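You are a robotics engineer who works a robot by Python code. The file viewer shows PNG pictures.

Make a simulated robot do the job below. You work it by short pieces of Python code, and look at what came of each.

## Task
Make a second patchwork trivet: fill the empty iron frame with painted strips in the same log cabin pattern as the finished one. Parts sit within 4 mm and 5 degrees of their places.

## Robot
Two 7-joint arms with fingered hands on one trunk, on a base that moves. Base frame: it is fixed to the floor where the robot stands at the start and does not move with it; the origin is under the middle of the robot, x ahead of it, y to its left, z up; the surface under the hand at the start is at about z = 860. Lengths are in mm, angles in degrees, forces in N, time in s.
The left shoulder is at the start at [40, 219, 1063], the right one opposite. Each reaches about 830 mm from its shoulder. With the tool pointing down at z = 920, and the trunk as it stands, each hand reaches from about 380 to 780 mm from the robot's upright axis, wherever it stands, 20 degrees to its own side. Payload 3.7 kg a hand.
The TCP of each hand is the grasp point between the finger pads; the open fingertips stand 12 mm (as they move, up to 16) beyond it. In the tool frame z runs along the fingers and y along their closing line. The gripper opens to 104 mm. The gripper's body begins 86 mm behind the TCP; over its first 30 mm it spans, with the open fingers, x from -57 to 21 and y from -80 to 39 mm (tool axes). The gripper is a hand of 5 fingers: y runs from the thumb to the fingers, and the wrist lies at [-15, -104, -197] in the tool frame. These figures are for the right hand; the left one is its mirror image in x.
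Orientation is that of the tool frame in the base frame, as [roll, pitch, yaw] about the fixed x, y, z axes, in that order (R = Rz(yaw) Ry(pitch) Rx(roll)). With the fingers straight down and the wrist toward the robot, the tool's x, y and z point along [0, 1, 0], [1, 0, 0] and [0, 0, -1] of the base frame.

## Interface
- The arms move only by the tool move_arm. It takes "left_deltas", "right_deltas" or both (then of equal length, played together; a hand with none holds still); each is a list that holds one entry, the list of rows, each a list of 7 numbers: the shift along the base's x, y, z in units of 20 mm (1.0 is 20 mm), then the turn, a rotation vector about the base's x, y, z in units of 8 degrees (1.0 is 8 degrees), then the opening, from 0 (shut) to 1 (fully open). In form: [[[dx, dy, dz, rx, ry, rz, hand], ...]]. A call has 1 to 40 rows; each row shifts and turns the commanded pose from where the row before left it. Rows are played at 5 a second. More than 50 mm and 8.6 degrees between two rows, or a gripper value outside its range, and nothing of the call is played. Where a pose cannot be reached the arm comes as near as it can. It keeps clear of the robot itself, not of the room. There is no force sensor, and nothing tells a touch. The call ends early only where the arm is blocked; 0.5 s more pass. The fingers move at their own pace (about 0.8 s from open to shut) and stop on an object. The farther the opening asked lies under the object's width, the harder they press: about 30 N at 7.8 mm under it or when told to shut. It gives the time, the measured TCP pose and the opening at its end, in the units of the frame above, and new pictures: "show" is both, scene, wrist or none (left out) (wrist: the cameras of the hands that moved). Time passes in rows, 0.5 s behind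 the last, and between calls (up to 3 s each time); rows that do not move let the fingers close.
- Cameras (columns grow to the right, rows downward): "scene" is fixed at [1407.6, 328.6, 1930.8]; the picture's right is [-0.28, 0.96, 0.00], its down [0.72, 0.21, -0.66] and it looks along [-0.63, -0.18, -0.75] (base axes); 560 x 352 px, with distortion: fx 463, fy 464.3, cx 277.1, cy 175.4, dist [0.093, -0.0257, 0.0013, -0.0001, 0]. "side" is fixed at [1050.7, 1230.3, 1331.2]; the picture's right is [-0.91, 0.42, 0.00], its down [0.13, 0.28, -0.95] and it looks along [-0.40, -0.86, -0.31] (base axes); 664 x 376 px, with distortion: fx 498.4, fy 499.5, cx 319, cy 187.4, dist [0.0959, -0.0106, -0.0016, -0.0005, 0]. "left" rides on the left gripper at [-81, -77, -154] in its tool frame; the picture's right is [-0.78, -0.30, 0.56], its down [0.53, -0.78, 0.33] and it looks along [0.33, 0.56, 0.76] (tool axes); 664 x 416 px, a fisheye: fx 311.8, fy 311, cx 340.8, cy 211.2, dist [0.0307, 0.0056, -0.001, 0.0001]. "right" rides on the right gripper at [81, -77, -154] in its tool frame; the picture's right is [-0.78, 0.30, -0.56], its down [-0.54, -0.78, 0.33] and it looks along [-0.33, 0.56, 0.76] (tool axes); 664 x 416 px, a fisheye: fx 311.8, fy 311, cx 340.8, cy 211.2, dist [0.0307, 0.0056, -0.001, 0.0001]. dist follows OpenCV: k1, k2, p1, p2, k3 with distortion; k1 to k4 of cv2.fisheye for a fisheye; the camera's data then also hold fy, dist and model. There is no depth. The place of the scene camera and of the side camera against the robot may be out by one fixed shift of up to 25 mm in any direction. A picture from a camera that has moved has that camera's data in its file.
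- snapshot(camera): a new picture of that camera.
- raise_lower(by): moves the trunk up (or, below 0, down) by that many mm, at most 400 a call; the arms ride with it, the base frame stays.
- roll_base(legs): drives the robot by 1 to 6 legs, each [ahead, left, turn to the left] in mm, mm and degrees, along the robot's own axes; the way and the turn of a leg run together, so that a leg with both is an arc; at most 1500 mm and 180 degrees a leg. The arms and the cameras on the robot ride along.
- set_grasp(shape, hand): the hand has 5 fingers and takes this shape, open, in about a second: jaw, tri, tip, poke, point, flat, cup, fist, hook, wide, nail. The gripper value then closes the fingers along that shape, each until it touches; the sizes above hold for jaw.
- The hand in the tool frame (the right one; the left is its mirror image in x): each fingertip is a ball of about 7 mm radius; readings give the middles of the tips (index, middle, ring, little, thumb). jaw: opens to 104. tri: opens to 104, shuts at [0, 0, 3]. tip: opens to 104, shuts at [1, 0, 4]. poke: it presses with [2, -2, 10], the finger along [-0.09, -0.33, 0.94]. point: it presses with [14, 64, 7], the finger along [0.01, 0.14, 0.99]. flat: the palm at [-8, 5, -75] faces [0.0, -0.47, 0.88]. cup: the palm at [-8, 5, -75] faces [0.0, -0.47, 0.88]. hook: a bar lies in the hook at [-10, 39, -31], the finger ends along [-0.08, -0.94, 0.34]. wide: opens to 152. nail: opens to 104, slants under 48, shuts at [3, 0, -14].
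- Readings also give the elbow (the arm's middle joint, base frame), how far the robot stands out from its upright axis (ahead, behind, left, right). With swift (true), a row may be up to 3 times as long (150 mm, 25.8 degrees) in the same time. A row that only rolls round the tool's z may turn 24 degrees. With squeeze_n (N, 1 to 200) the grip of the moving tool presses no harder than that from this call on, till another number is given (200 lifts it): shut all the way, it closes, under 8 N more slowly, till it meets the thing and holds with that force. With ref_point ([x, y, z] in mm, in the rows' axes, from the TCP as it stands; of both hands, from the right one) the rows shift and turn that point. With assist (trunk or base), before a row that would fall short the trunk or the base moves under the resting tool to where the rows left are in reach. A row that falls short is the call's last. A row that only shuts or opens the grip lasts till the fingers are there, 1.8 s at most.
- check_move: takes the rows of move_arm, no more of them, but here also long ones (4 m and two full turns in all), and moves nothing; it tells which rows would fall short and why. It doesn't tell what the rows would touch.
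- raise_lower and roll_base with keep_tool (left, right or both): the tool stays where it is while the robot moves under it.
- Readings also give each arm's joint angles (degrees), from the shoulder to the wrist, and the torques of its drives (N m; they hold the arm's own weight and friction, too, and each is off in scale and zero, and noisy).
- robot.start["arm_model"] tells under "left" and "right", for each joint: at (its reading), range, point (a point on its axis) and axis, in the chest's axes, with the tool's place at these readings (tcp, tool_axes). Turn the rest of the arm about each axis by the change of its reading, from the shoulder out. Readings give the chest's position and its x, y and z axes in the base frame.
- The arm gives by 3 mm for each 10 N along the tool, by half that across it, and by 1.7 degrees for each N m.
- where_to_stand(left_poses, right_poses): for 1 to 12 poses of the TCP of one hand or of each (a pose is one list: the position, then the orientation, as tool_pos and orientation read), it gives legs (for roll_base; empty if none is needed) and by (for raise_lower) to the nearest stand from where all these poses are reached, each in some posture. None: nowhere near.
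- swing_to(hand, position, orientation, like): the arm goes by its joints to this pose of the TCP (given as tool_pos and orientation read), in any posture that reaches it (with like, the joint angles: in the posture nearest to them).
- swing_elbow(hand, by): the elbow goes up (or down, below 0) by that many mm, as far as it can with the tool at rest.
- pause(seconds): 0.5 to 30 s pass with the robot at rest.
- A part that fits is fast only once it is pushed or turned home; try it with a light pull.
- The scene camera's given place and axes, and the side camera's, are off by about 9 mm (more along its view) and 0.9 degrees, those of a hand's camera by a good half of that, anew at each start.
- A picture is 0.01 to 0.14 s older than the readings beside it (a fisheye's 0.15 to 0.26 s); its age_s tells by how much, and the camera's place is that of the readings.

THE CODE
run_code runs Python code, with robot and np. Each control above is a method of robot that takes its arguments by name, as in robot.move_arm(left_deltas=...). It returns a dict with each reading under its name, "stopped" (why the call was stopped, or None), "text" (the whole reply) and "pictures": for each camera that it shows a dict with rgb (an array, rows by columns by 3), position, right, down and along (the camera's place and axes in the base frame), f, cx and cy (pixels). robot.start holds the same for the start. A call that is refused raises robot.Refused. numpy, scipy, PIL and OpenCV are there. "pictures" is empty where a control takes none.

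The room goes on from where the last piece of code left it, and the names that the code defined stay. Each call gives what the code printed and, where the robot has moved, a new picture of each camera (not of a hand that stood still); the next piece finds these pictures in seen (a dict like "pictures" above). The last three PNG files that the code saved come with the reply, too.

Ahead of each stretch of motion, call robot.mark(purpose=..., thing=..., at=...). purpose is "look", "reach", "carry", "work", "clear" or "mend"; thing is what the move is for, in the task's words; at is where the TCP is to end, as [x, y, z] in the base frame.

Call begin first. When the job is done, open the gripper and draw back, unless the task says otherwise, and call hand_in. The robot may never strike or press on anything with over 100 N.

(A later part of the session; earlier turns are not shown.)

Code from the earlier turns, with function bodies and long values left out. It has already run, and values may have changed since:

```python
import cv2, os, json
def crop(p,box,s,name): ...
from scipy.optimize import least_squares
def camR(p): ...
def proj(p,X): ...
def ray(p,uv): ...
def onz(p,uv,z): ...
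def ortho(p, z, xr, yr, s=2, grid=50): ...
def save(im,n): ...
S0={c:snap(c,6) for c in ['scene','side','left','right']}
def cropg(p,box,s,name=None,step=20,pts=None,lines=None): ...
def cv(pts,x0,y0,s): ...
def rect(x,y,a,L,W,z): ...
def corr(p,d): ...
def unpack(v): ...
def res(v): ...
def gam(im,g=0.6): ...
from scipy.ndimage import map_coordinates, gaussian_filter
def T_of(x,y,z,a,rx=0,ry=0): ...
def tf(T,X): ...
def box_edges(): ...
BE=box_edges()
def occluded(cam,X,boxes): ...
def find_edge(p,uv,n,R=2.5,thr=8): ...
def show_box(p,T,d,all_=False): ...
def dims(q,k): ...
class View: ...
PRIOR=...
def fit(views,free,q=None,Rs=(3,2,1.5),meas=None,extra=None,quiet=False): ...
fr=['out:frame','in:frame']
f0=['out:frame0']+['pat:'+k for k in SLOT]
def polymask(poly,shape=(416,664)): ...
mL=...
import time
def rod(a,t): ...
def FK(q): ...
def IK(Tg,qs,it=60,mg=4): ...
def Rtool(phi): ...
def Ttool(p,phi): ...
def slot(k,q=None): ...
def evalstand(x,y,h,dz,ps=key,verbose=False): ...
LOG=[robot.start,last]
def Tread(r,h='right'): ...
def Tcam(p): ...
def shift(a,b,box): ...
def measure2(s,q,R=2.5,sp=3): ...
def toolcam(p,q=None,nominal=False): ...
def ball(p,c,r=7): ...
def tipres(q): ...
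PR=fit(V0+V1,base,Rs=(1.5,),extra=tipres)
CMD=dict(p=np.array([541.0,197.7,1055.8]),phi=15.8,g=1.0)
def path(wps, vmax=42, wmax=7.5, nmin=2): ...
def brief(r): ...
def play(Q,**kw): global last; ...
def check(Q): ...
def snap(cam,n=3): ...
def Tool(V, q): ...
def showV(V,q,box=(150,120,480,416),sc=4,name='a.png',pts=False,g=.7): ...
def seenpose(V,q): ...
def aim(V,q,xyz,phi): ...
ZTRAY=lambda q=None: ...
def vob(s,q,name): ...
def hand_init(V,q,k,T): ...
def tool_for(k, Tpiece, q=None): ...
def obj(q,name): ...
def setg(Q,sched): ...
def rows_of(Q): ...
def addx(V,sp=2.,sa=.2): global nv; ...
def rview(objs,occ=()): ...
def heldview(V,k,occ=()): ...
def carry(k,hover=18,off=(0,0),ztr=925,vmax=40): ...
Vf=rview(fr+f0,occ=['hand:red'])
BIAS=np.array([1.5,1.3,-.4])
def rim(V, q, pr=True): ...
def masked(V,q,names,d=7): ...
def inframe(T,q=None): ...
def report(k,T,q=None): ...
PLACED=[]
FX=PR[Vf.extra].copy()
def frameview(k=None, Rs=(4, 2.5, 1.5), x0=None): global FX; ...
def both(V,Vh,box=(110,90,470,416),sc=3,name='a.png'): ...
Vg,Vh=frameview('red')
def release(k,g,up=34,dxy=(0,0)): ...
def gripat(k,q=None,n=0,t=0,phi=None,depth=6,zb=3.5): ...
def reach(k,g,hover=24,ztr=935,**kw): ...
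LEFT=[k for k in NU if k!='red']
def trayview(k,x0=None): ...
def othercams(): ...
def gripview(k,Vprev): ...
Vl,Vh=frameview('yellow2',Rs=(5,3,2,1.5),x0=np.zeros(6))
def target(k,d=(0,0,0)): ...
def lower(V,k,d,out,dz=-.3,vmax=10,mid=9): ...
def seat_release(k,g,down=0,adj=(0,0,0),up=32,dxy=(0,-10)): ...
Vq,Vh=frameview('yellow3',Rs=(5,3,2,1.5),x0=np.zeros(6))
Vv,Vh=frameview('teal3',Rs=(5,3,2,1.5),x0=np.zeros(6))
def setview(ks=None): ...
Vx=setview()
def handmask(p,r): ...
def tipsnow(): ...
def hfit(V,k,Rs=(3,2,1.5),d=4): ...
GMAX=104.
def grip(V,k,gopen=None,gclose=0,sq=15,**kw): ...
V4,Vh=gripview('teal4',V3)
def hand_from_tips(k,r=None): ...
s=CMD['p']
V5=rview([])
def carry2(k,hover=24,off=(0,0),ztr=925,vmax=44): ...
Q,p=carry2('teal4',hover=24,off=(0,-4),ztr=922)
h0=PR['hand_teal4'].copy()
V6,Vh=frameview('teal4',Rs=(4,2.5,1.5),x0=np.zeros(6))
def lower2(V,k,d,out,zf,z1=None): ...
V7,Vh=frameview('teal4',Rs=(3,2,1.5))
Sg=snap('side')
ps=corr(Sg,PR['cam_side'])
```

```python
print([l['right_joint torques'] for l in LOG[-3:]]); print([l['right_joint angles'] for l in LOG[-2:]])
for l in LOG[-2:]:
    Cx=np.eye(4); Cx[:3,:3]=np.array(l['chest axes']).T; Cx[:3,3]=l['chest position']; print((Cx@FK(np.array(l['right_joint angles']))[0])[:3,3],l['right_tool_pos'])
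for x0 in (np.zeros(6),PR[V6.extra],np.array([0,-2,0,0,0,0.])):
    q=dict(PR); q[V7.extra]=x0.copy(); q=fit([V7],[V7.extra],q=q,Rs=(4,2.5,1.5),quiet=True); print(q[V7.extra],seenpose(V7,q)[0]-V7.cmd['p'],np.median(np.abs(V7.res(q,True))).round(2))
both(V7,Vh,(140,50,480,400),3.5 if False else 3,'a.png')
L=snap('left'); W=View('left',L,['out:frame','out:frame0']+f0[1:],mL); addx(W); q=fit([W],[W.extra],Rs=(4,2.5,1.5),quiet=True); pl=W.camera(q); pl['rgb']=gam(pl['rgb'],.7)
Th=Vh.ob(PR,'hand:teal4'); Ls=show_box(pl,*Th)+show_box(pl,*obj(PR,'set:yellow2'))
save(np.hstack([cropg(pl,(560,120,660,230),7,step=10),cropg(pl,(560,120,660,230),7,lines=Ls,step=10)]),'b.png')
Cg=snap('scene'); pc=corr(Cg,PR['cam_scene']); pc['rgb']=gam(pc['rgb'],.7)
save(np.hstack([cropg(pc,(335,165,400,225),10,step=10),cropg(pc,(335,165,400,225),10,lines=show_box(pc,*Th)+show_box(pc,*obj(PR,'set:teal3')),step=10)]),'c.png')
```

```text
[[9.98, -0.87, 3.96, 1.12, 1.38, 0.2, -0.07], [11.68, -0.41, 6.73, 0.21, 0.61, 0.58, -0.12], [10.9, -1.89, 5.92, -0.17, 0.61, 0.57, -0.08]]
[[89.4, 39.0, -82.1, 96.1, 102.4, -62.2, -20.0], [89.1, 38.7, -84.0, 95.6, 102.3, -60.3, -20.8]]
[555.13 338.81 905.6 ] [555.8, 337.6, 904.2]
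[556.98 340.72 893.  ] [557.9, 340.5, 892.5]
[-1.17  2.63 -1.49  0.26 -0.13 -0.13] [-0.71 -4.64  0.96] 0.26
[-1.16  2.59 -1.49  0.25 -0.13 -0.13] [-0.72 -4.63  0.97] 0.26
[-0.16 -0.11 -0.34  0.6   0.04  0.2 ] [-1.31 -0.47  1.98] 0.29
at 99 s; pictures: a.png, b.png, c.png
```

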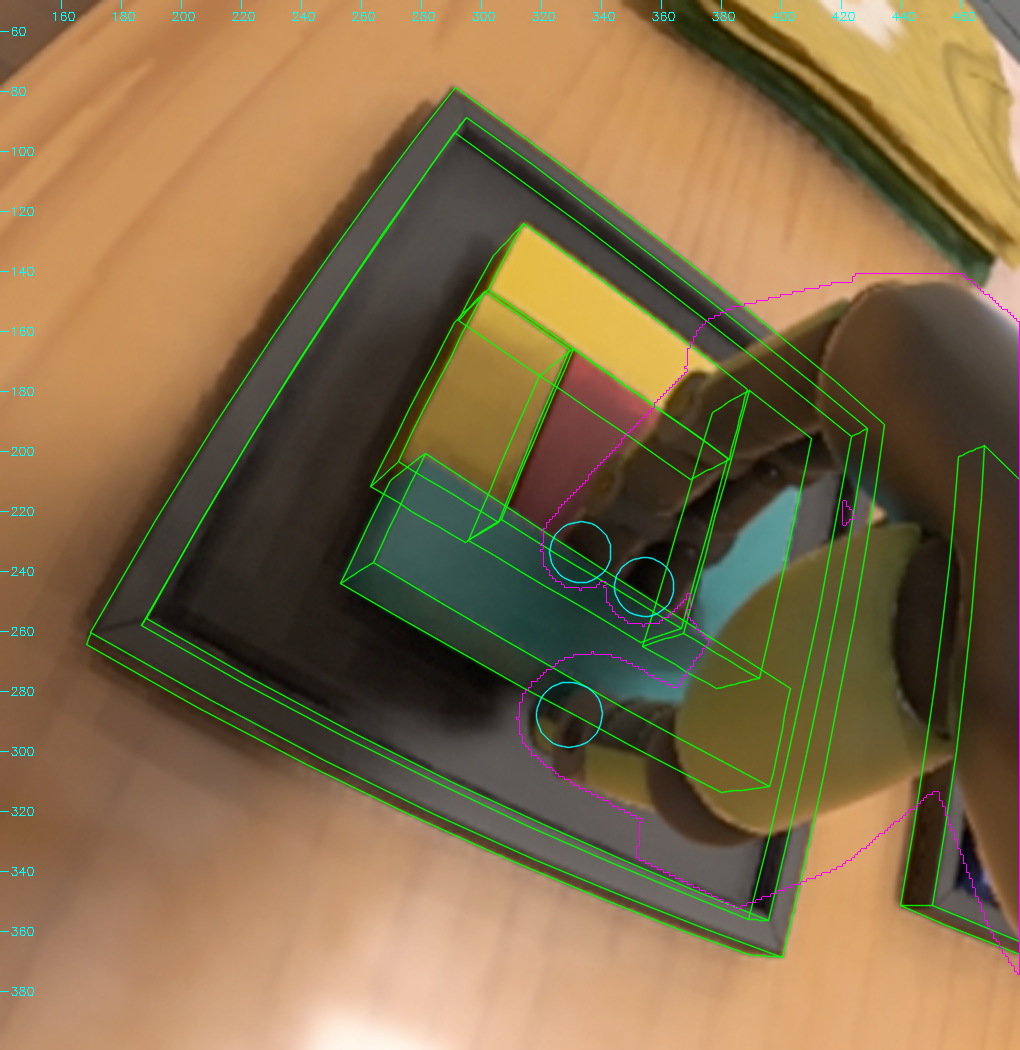

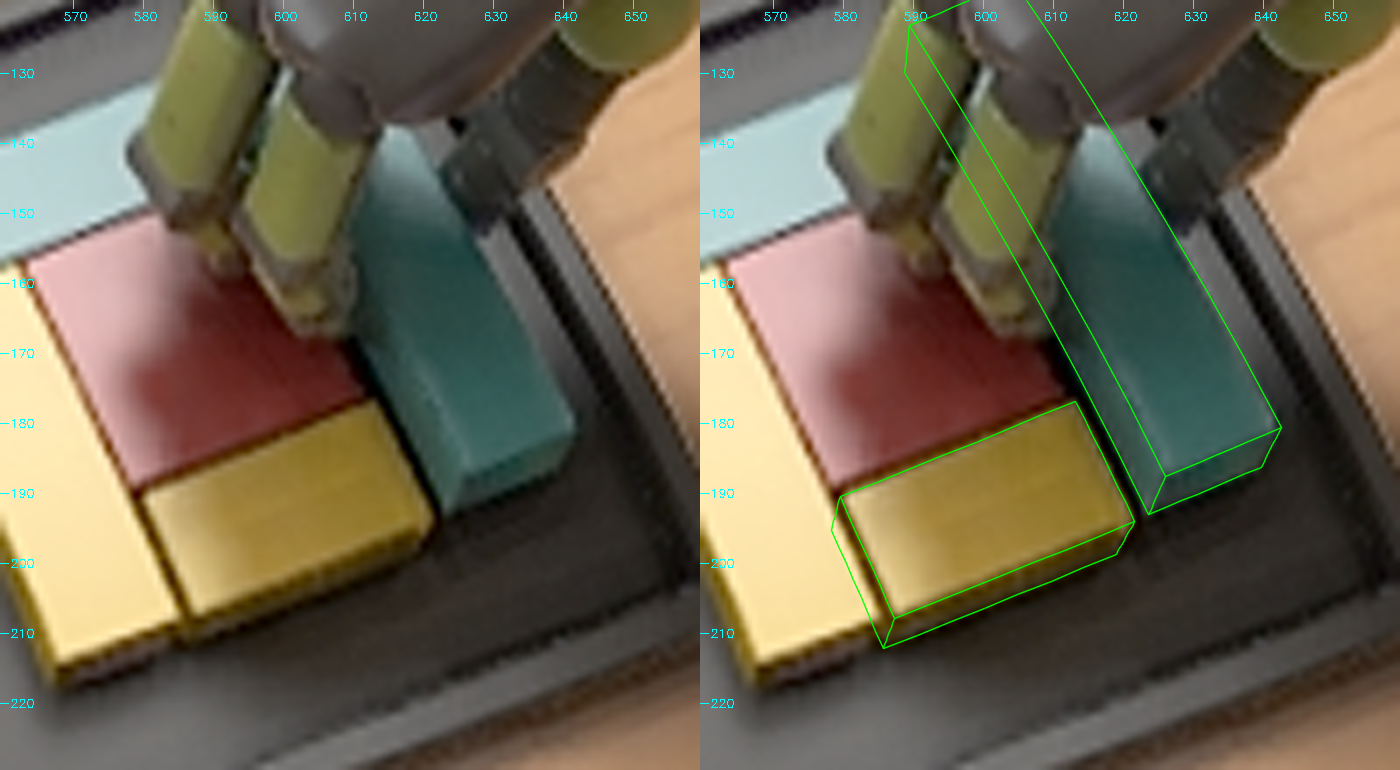

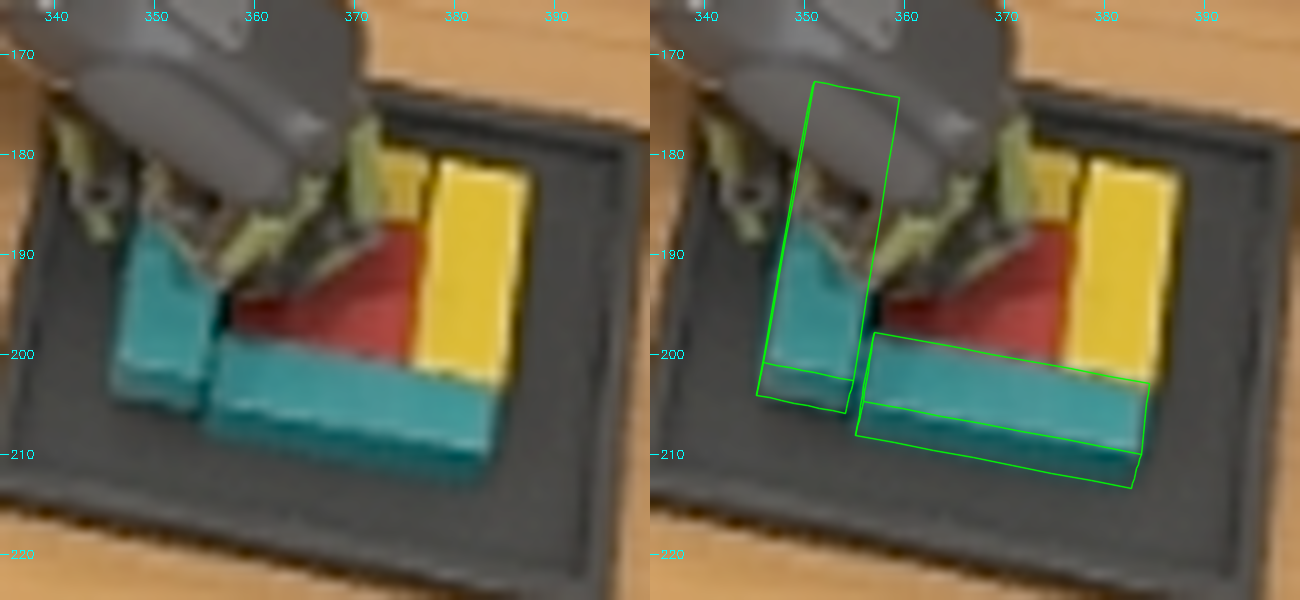

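```python
s=CMD['p']; Q=np.array([[s[0]-.8,s[1]+.2,s[2]+1.8,CMD['phi'],0]]); r=play(Q); print(r['right_joint torques'])
def leftcheck(k,Vh,name='b.png',box=(540,110,660,240)):
    L=snap('left'); W=View('left',L,['out:frame','out:frame0']+f0[1:],mL); addx(W); q=fit([W],[W.extra],Rs=(4,2.5,1.5),quiet=True); pl=W.camera(q); pl['rgb']=gam(pl['rgb'],.7)
    Ls=show_box(pl,*Vh.ob(PR,'hand:'+k))+show_box(pl,*obj(PR,'in:frame'),True)[:1]
    save(np.hstack([cropg(pl,box,6,step=10),cropg(pl,box,6,lines=Ls,step=10)]),name)
PRIOR['hand_teal4'][1][:]=[2,1.5,.5,2,3,.7]
V8,Vh=frameview('teal4',Rs=(4,2.5,1.5),x0=PR[V6.extra]); both(V8,Vh,(140,50,480,400),3); leftcheck('teal4',Vh)
```

```text
t 99.2 stopped None | pos [556.3, 341.7, 892.7] cmd [556.6 342.4 893.3] | ori [179.9, -0.1, -179.4] cmd yaw 180.7 | gap 17.2 cmd 0.0
  tips [[9.2, 14.3, 4.8], [-7.7, 15.2, 3.8], [-24.8, -4.1, -66.1], [-36.8, -5.0, -70.5], [-0.2, -20.0, 2.6]] 
  q [89.1, 38.7, -84.0, 95.9, 102.2, -60.3, -20.4] elbow [469.4, -38.9, 1061.4] chest [70.3, 269.0, 1064.8]
[12.19, -0.62, 6.6, 0.39, 0.64, 0.63, -0.05]
view [ 0.6   1.36  0.91  0.2  -0.08  0.02] seen-cmd [ 0.02 -2.51 -1.02] 0.09 px 0.3
hand_teal4 [-0.72  3.11  2.54  3.69  0.61 -0.47] +- [0.13 0.26 0.45 0.29 0.62 0.42]
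median px [('right', 53, 0.27)]
  teal4    off dx dy dz dyaw rx ry [ 1.22 -3.04 12.47  2.82  0.53 -0.85]
at 99 s; pictures: scene, side, a.png, b.png
```

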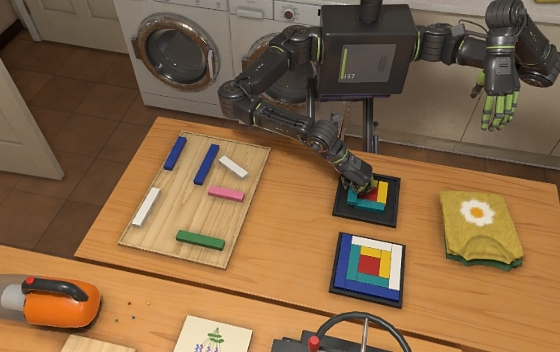

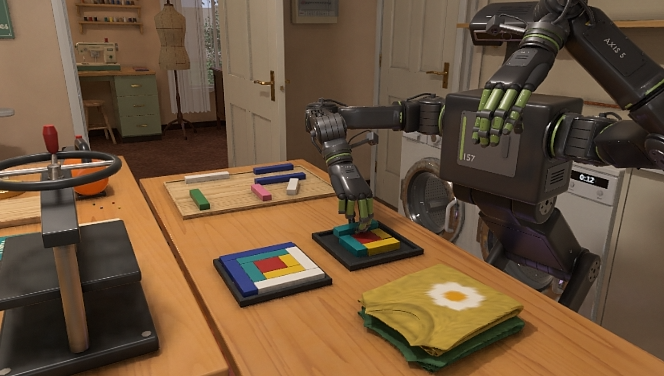

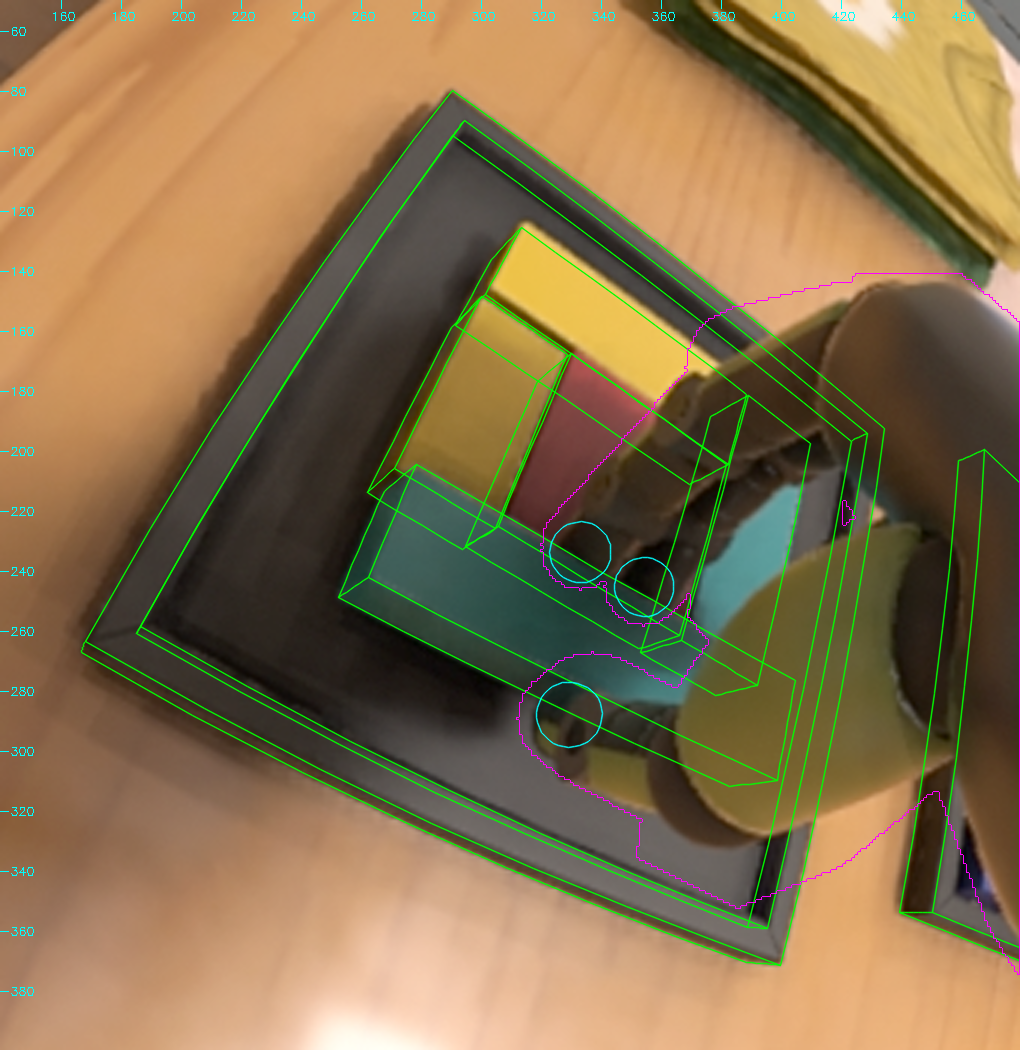

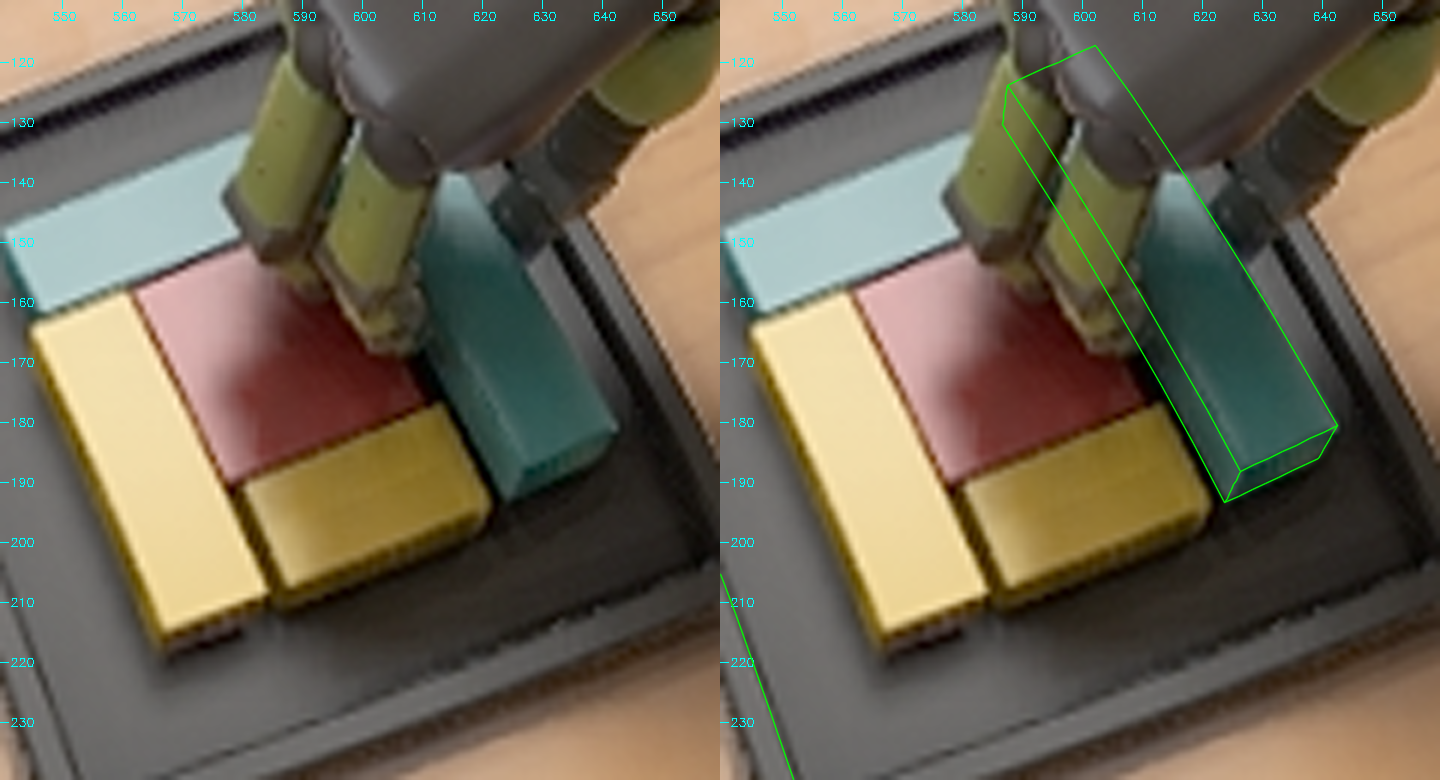

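```python
s=CMD['p']; Q=np.array([[s[0]-.6,s[1]-1.0,s[2]+2.4,CMD['phi']-2.0,0]]); r=play(Q); print(r['right_joint torques'])
def frameview(k=None,Rs=(4,2.5,1.5),x0=None,refit=True):
    global FX
    sets=['set:'+s for s in PLACED]
    V=rview(fr+f0,occ=sets); PR[V.extra]=(FX if x0 is None else x0).copy(); m0=V.mask
    if k: V.mask=masked(V,PR,['hand:'+k],9)
    q=fit([V],[V.extra],Rs=Rs,quiet=True)
    V.objs=V.objs+sets; V.occ=[]
    for s in PLACED: PRIOR['set_'+s]=(PR['set_'+s].copy(),np.array([.6,.6,.5]))
    q=fit([V],[V.extra]+['set_'+s for s in PLACED],q=q,Rs=(2.5,1.5),quiet=True); PR.update(q); FX=PR[V.extra].copy()
    for s in PLACED: PRIOR.pop('set_'+s)
    print('view',PR[V.extra],'seen-cmd',seenpose(V,q)[0]-V.cmd['p'],round(seenpose(V,q)[1]-V.cmd['phi'],2),'px',np.median(np.abs(V.res(q,True))).round(2))
    for s in PLACED: report(s,obj(PR,'set:'+s)[0])
    Vh=None
    if k:
        Vh=heldview(V,k); Vh.mask=m0; Vh.occ=sets
        q=fit([Vh],['hand_'+k],Rs=Rs); PR.update(q); report(k,Vh.ob(q,'hand:'+k)[0])
    return V,Vh
V9,Vh=frameview('teal4',x0=PR[V6.extra]); both(V9,Vh,(140,50,480,400),3); leftcheck('teal4',Vh)
```

```text
t 99.7 stopped None | pos [556.2, 338.6, 897.5] cmd [556.  341.4 895.7] | ori [179.9, -0.2, 178.6] cmd yaw 178.7 | gap 18.0 cmd 0.0
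  tips [[9.2, 14.3, 4.8], [-7.7, 15.2, 3.8], [-24.8, -4.1, -66.1], [-36.8, -5.0, -70.5], [0.2, -19.9, 3.4]] 
  q [89.7, 39.1, -84.2, 96.9, 101.0, -60.0, -17.4] elbow [465.4, -40.6, 1061.9] chest [70.2, 269.0, 1064.8]
[12.03, -0.41, 6.53, -0.05, 0.55, 0.62, -0.04]
view [-0.59  0.18  2.21  0.11 -0.3  -0.85] seen-cmd [-1.96  0.1  -2.02] 0.75 px 0.23
  red      off dx dy dz dyaw rx ry [-2.23 -1.1   0.    0.61  0.    0.  ]
  yellow2  off dx dy dz dyaw rx ry [-1.34 -1.14  0.    0.83  0.    0.  ]
  yellow3  off dx dy dz dyaw rx ry [-1.14 -1.76  0.    0.51  0.    0.  ]
  teal3    off dx dy dz dyaw rx ry [-0.98 -1.22  0.    0.3   0.    0.  ]
hand_teal4 [-0.65  3.04  2.52  3.57  1.17 -0.56] +- [0.12 0.27 0.44 0.29 0.68 0.42]
median px [('right', 52, 0.26)]
  teal4    off dx dy dz dyaw rx ry [-1.48 -1.27 13.88  1.36  1.5  -0.65]
at 100 s; pictures: scene, right, side, a.png, b.png
```

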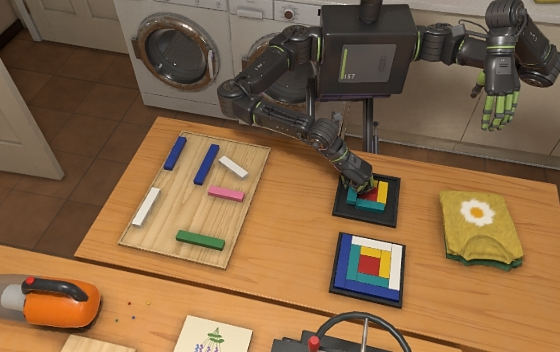

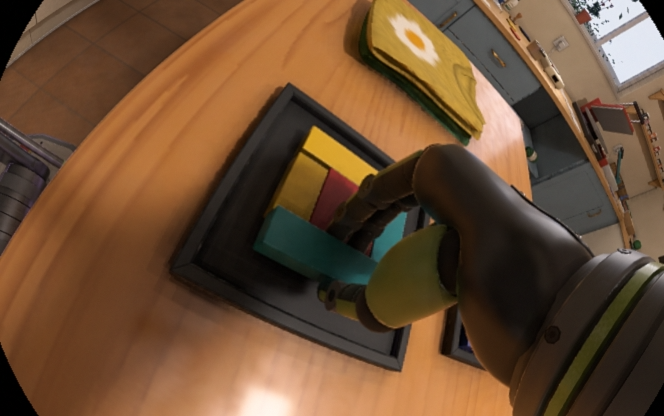

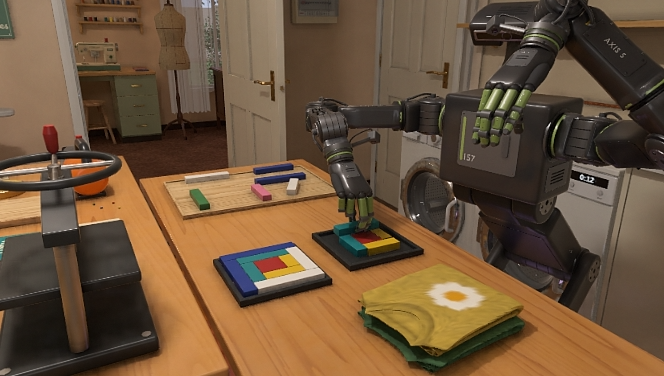

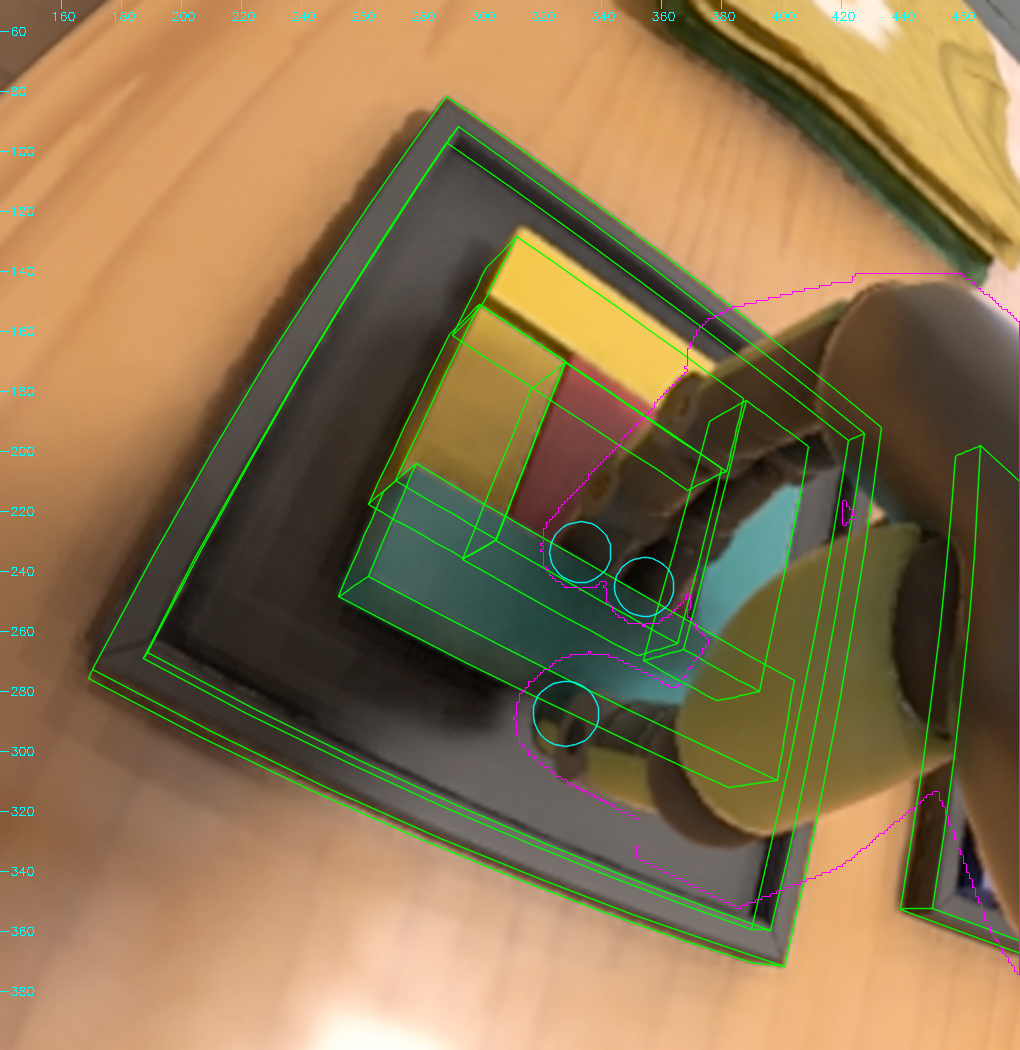

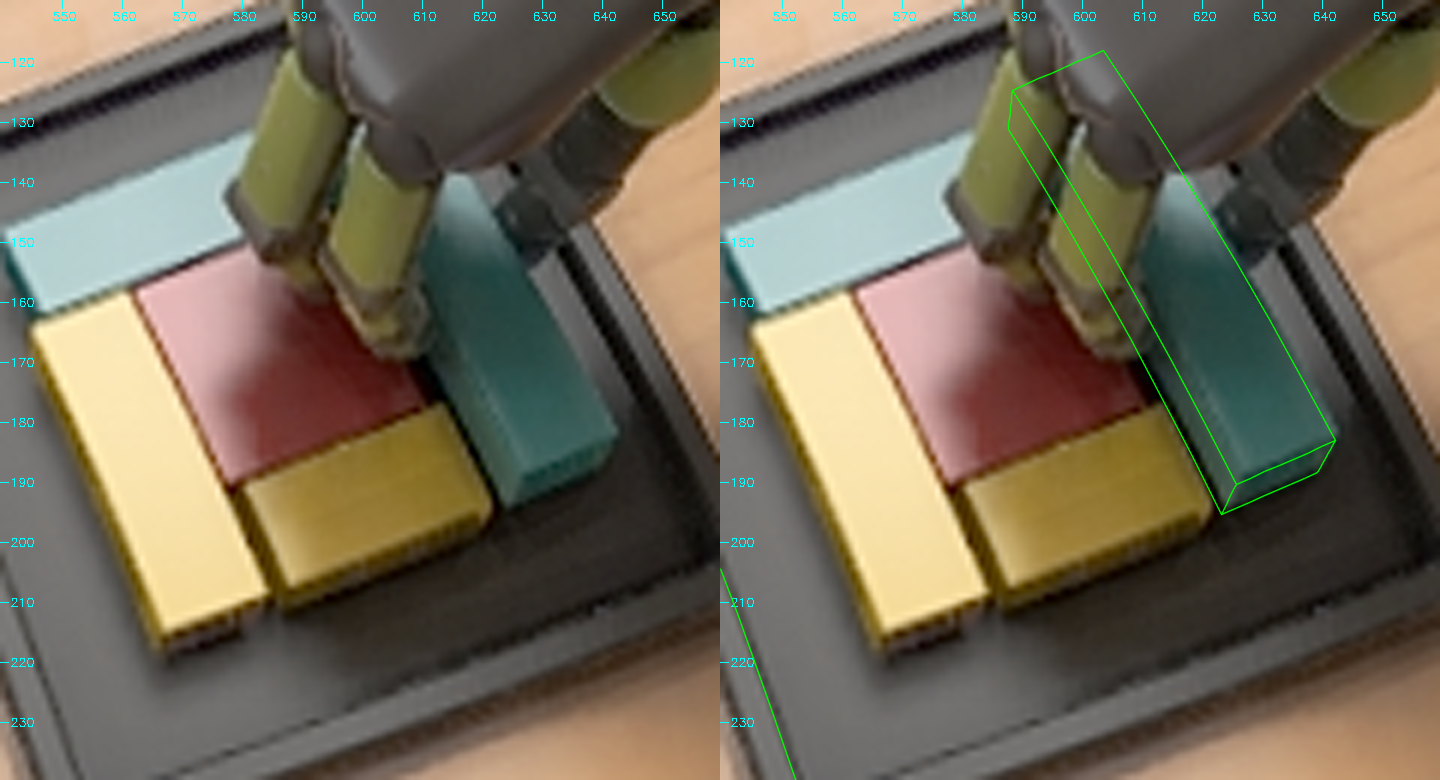

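```python
def score(V,q):
    V.measure(q,1.5); r=V.res(q,True); w=np.concatenate([o[3] for o in V.obs.values()]); return float((w*np.exp(-.5*(r/.45)**2)).sum())
def posefit(V,step=2.5,verbose=False):
    PRIOR[V.extra]=(np.zeros(6),np.r_[[2.]*3,[.15]*3]); R=camR(V.p); c=[]
    for dx in(-step,0,step):
        for dy in(-step,0,step):
            q=dict(PR); q[V.extra]=np.r_[R@np.array([dx,dy,0]),0,0,0]; q=fit([V],[V.extra],q=q,Rs=(2.5,1.5,1.5),quiet=True); c.append((score(V,q),q[V.extra]))
    c.sort(key=lambda x:-x[0])
    if verbose:
        for s,x in c: print(round(s,1),x)
    PR[V.extra]=c[0][1]; V.measure(PR,1.5); return c
def setoff(k,d): T=target(k,d); PR['set_'+k]=np.array([T[0,3],T[1,3],np.degrees(np.arctan2(T[1,0],T[0,0]))])
V9.objs=fr+f0; V9.occ=['set:'+s for s in PLACED]; t=time.time(); c=posefit(V9,verbose=True); print(time.time()-t)
print(seenpose(V9,PR)[0]-V9.cmd['p'],seenpose(V9,PR)[1]-V9.cmd['phi'])
setoff('red',(-1,.8,0)); setoff('yellow2',(-.8,-2,.8)); setoff('yellow3',(-.8,.3,0)); setoff('teal3',(-1,-1.2,.3))
Vs_=View('right',V9.p,['set:'+s for s in PLACED],V9.mask); Vs_.extra=V9.extra; Vs_.r=V9.r
for s in PLACED: PRIOR['set_'+s]=(PR['set_'+s].copy(),np.array([1,1,1.]))
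PR.update(fit([Vs_],['set_'+s for s in PLACED],Rs=(2.5,1.5),quiet=True))
for s in PLACED: PRIOR.pop('set_'+s); report(s,obj(PR,'set:'+s)[0])
report('teal4',Vh.ob(PR,'hand:teal4')[0]); V9.objs+=Vs_.objs; both(V9,Vh,(140,50,480,400),3); leftcheck('teal4',Vh)
```

```text
27.7 [ 1.83  3.44  3.51  0.08  0.01 -0.15]
27.1 [-1.34  0.36  0.21 -0.08 -0.12 -0.36]
27.0 [-1.31  0.33  0.21 -0.09 -0.12 -0.35]
26.8 [ 1.71  2.93  3.93  0.    0.04 -0.11]
26.7 [-1.35  0.91 -0.07 -0.   -0.1  -0.39]
26.6 [-1.29  0.69  0.08 -0.03 -0.13 -0.37]
24.3 [ 4.4   0.52  1.86  0.16  0.08 -0.19]
20.6 [ 0.56 -2.06 -0.84  0.12  0.03 -0.11]
18.4 [-0.42 -2.16 -0.16  0.12  0.09  0.14]
9.26261281967163
[ 2.63 -1.   -2.35] 0.10405307272972664
  red      off dx dy dz dyaw rx ry [-1.58  2.1   0.   -0.71  0.    0.  ]
  yellow2  off dx dy dz dyaw rx ry [ 0.56 -1.7   0.    0.22  0.    0.  ]
  yellow3  off dx dy dz dyaw rx ry [-0.79  1.54  0.   -0.28  0.    0.  ]
  teal3    off dx dy dz dyaw rx ry [-1.  -1.2  0.   0.3  0.   0. ]
  teal4    off dx dy dz dyaw rx ry [ 3.06 -2.53 13.53  0.71  1.11 -0.75]
at 100 s; pictures: a.png, b.png
```

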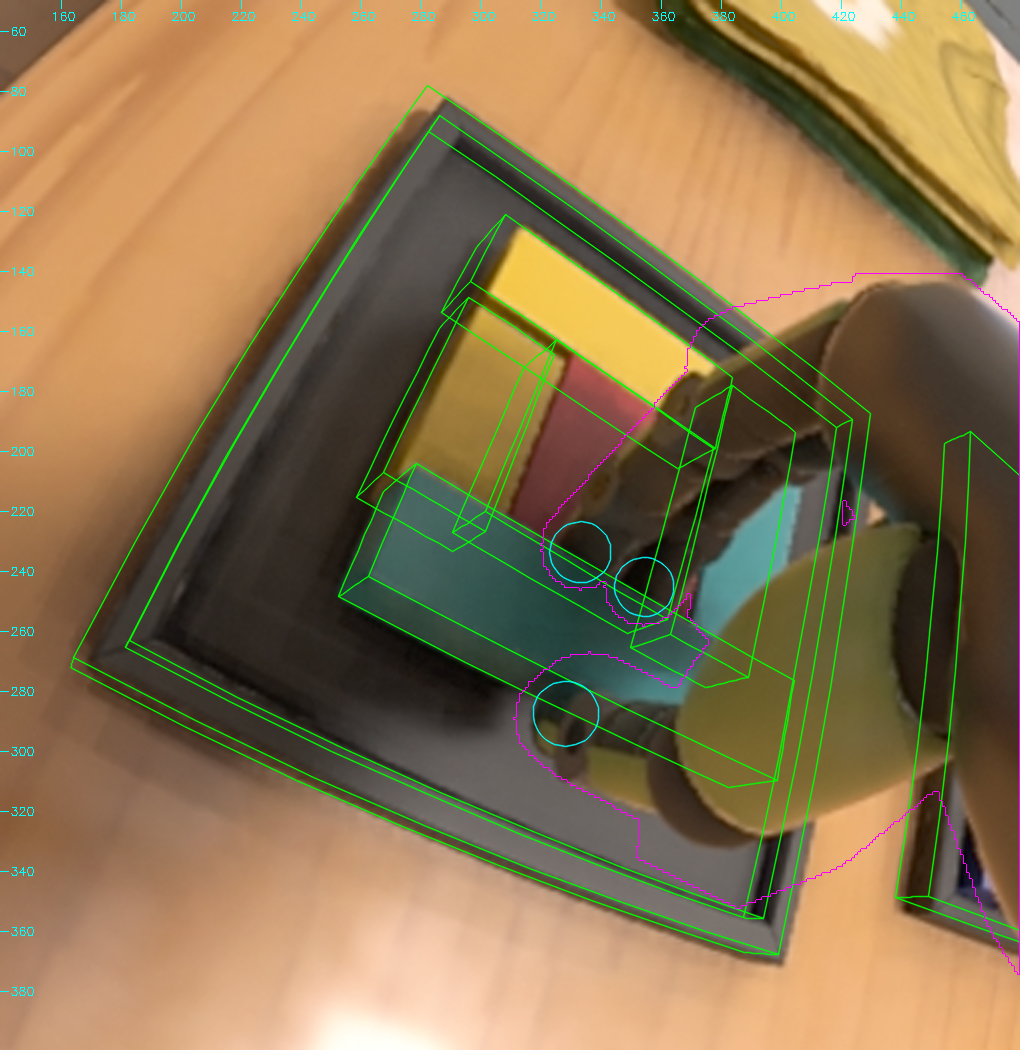

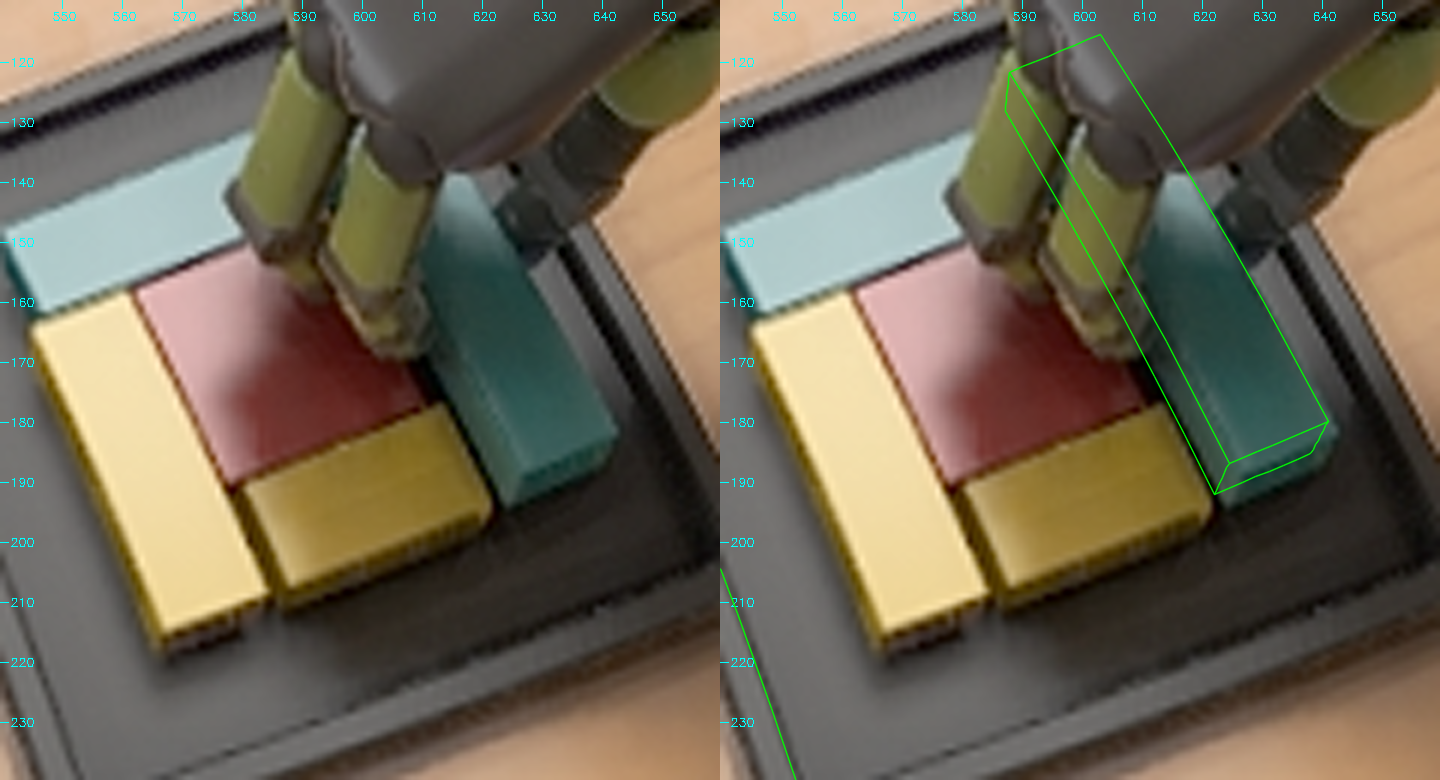

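```python
Sg=snap('side'); Cg=snap('scene'); L=snap('left')
def dif(a,b,box,s):
    x0,y0,x1,y1=box; A=a['fl'][y0:y1,x0:x1].mean(2); B=b['fl'][y0:y1,x0:x1].mean(2); D=(B-A*np.median(B/A))*3+128
    return cv2.resize(np.clip(D,0,255).astype(np.uint8),None,fx=s,fy=s,interpolation=cv2.INTER_CUBIC)
save(dif(S0['side'],Sg,(200,200,440,320),5),'a.png'); save(dif(S0['scene'],Cg,(315,155,425,320),6),'b.png')
hm=polymask([(575,150),(590,85),(664,60),(664,140),(630,160),(600,172)])
W=View('left',L,fr+f0,mL|hm,occ=['set:'+s for s in PLACED]); addx(W); q=fit([W],[W.extra],Rs=(4,2.5,1.5),quiet=True); q=fit([W],[W.extra,'frame'],q=q,Rs=(2.5,1.5)); print(PR['frame'])
W.objs=fr+['out:frame0']; W.draw(q,(435,10,664,265),4,'c.png',g=.7)
```

```text
v47 [ 2.81 -1.86 -0.09  0.22  0.1   0.01] +- [0.94 0.74 0.95 0.08 0.11 0.09]
frame [555.52 378.88   1.81] +- [0.29 0.4  0.23]
median px [('left', 512, 0.19)]
[554.97 378.37   1.65]
at 100 s; pictures: a.png, b.png, c.png
```

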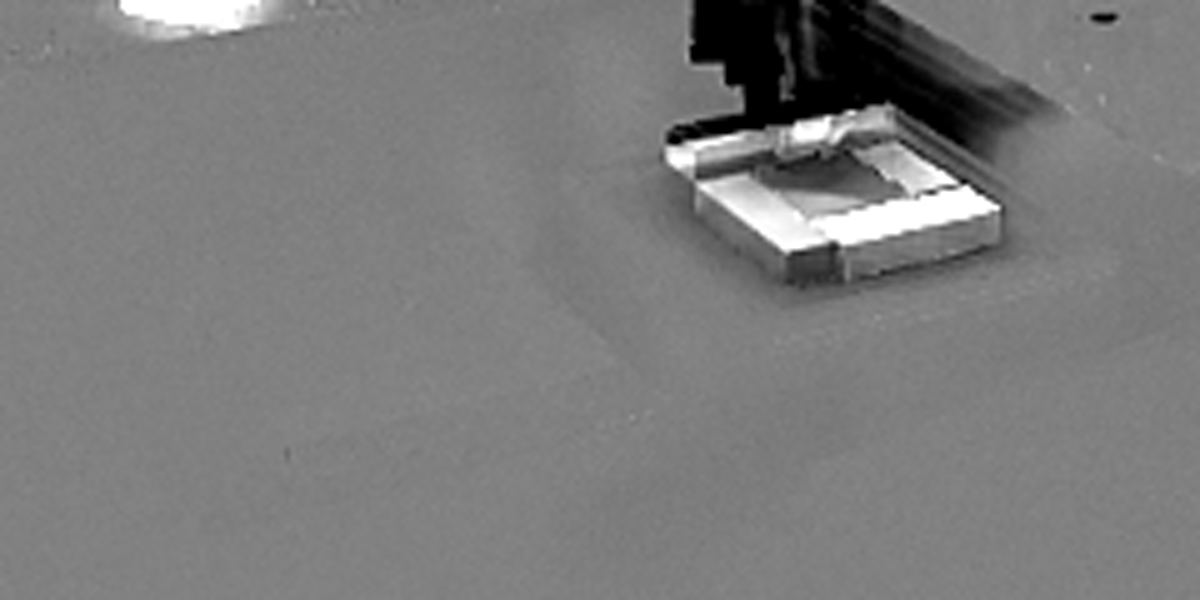

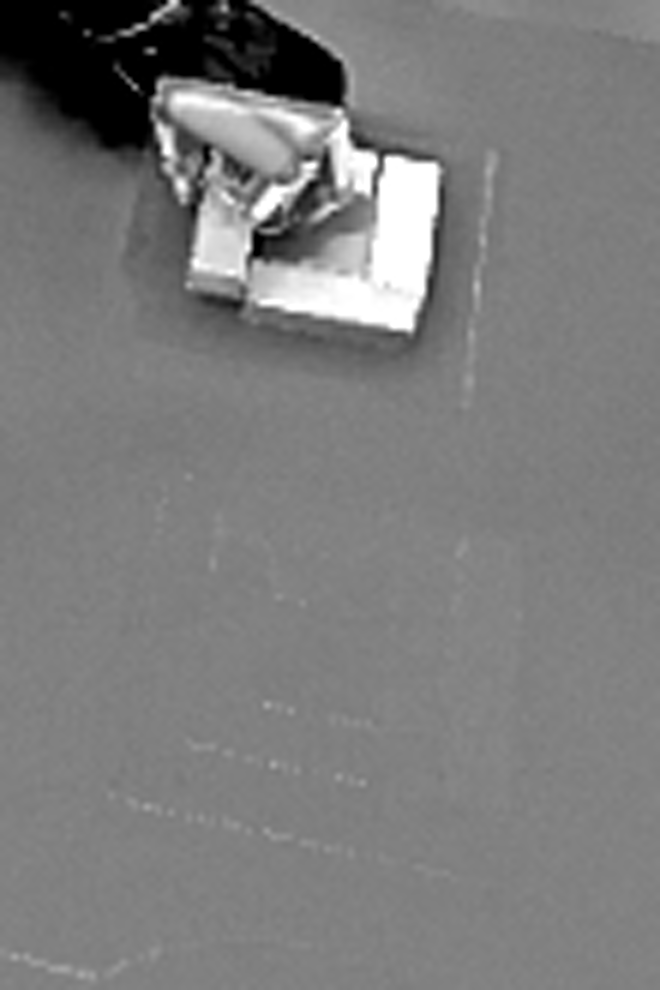

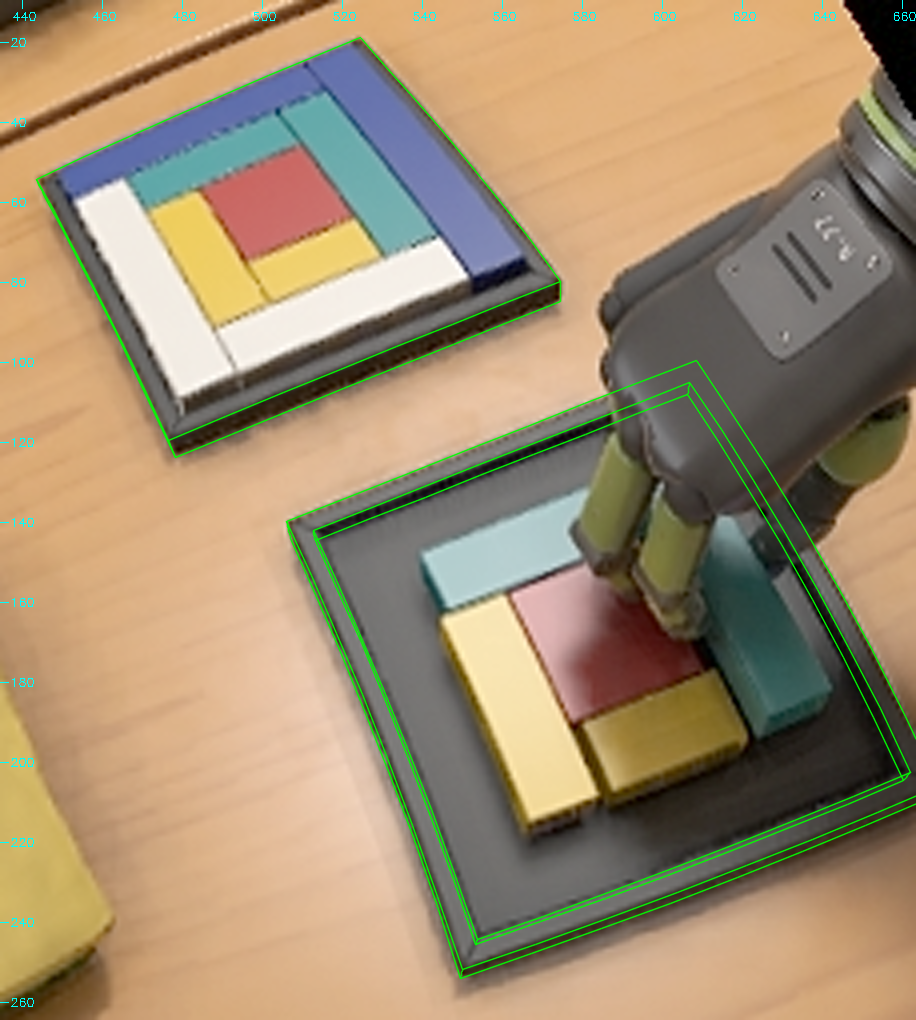

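```python
def chroma(p):
    f=p['fl']; return np.log((f[...,0]+4)/(f[...,2]+4))
def rimobs(V,q,R=5):
    # outer top edges of both frames: grey on the inside, wood (or its reflection) on the outside
    p=V.camera(q); ch=chroma(V.p); lum=np.log(V.p['fl'].mean(2)+4); V.obs={}
    B=[V.ob(q,n) for n in V.occ]
    for name in('out:frame','out:frame0'):
        T,d=obj(q,name); U_,M_,N_,W_=[],[],[],[]
        occ=B+([obj(q,o) for o in f0[1:]] if name=='out:frame0' else [])
        for a,b,n1,n2 in BE:
            if a[2]!=0 or b[2]!=0: continue
            Uu=a+np.linspace(.04,.96,30)[:,None]*(b-a); X=tf(T,Uu*d); uv=proj(p,X)
            tg=proj(p,X+T[:3,:3]@(b-a)*.1)-uv; tg/=np.linalg.norm(tg,axis=1)[:,None]; n=np.stack([-tg[:,1],tg[:,0]],1)
            o=proj(p,X+T[:3,:3]@n1)-uv; n*=np.sign((n*o).sum(1))[:,None]
            ok=~occluded(p['position'],X,occ)&~occluded(p['position'],X-T[:3,:3]@n1*3,occ)&(uv[:,0]>8)&(uv[:,0]<655)&(uv[:,1]>8)&(uv[:,1]<407)
            for sft in(-4,0,4):
                ii=np.clip(np.round(uv+n*sft).astype(int),0,[663,415]); ok&=~V.mask[ii[:,1],ii[:,0]]
            front=(p['position']-X)@(T[:3,:3]@n1)>0
            ts=np.arange(-R,R+.01,.25); prof=lambda im:np.mean([map_coordinates(im,[(uv[:,1,None]+ts*n[:,1,None]+w*tg[:,1,None]),(uv[:,0,None]+ts*n[:,0,None]+w*tg[:,0,None])],order=1,mode='nearest') for w in(-2,-1,0,1,2)],0)
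            gc=np.gradient(gaussian_filter(prof(ch),(0,2.5),mode='nearest'),axis=1)*4; k=np.argmax(gc,1); i=np.arange(len(k)); t=ts[k]; ok&=(gc[i,k]>.06)&(k>0)&(k<len(ts)-1)
            gl=np.gradient(gaussian_filter(prof(V.p['fl'].mean(2)),(0,1.5),mode='nearest'),axis=1)*4
            g2=np.where(np.abs(ts[None]-t[:,None])<=1.5,np.where(front[:,None],-gl,gl),-1e9); k2=np.argmax(g2,1); good=g2[i,k2]>4; t=np.where(good,ts[k2],t)
            if ok.sum()<2: continue
            U_.append(Uu[ok]);M_.append((uv+t[:,None]*n)[ok]);N_.append(n[ok]);W_.append((np.where(good,1,.5)*np.where(front,.6,1))[ok]/np.sqrt(max(1,ok.sum()/6))*(1 if name=='out:frame' else .5))
        if U_: V.obs[name]=[np.concatenate(x) for x in(U_,M_,N_,W_)]
def rimfit(V,x0=None):
    PRIOR[V.extra]=(np.zeros(6),np.r_[[2.5]*3,[.25]*3]); q=dict(PR); q[V.extra]=np.zeros(6) if x0 is None else x0.copy()
    for R,lin in((7,1),(4,1),(3,0),(3,0)):
        rimobs(V,q,R)
        if lin:
            w=np.concatenate([o[3] for o in V.obs.values()])
            f=lambda x:np.r_[V.res({**q,V.extra:x},True)*w/.6,x/PRIOR[V.extra][1]]
            q[V.extra]=least_squares(f,q[V.extra],loss='soft_l1').x
        else: q=fit([V],[V.extra],q=q,Rs=(1,),meas=[],quiet=True)
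    PR[V.extra]=q[V.extra]
    print('view',PR[V.extra],'seen-cmd',seenpose(V,q)[0]-V.cmd['p'],round(seenpose(V,q)[1]-V.cmd['phi'],2),'px',np.median(np.abs(V.res(q,True))).round(2),len(V.res(q)))
sets=['set:'+s for s in PLACED]
for V in (Vf,Vg,Vl,Vq,Vv,Vx,V6,V7,V8,V9):
    V.occ=sets if V in(Vv,Vx,V6,V7,V8,V9) else []; print('   old',seenpose(V,PR)[0]-V.cmd['p'],round(seenpose(V,PR)[1]-V.cmd['phi'],2)); rimfit(V)
V9.objs=fr; showV(V9,PR,(140,50,480,400),3,pts=True,g=.55); report('teal4',Vh.ob(PR,'hand:teal4')[0]); leftcheck('teal4',Vh)
```

```text
old [-1.88 -1.22  0.46] -0.13
view [ 2.87  1.56  1.82 -0.07  0.01  0.  ] seen-cmd [-0.4  -2.62 -0.91] 0.01 px 0.04 123
   old [-1.66 -1.93  1.48] -0.17
view [2.12 1.06 3.13 0.08 0.06 0.02] seen-cmd [-0.12 -3.33  0.06] -0.04 px 0.04 111
   old [-1.35 -0.7  -1.09] -0.15
view [-2.11 -0.77 -0.82 -0.11  0.06 -0.06] seen-cmd [-2.76 -0.92 -0.62] -0.19 px 0.03 74
   old [-0.64 -3.69 -0.82] -0.02
view [ 1.03  2.29 -0.04 -0.2   0.06 -0.15] seen-cmd [-0.79 -2.55 -0.13] -0.12 px 0.29 126
   old [-1.24 -0.29 -0.72] -0.32
view [ 0.32 -0.12  1.31  0.   -0.02  0.1 ] seen-cmd [-1.22 -0.56 -0.6 ] -0.3 px 0.02 99
   old [-1.54  0.37 -2.33] 0.04
view [-1.21  0.66  2.64 -0.01  0.06  0.15] seen-cmd [-1.34  0.1  -2.36] -0.07 px 0.03 117
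   old [-2.22 -0.63  0.24] 0.26
view [-0.03  0.25 -1.58  0.1   0.06  0.25] seen-cmd [-1.94 -1.34  0.27] -0.01 px 0.24 92
   old [-0.84 -4.29  1.09] 0.03
view [-1.49  2.21 -1.4   0.05  0.04  0.19] seen-cmd [-0.51 -4.83  0.93] -0.2 px 0.2 86
   old [ 0.02 -2.51 -1.02] 0.09
view [0.07 1.61 0.69 0.1  0.11 0.3 ] seen-cmd [ 0.23 -3.12 -1.01] -0.24 px 0.24 88
   old [ 2.63 -1.   -2.35] 0.1
view [-1.06  1.54  1.41  0.16 -0.07 -0.5 ] seen-cmd [-1.54 -1.25 -1.75] 0.44 px 0.59 88
  teal4    off dx dy dz dyaw rx ry [-1.11 -2.65 14.14  1.04  1.22 -0.66]
at 100 s; pictures: a.png, b.png
```

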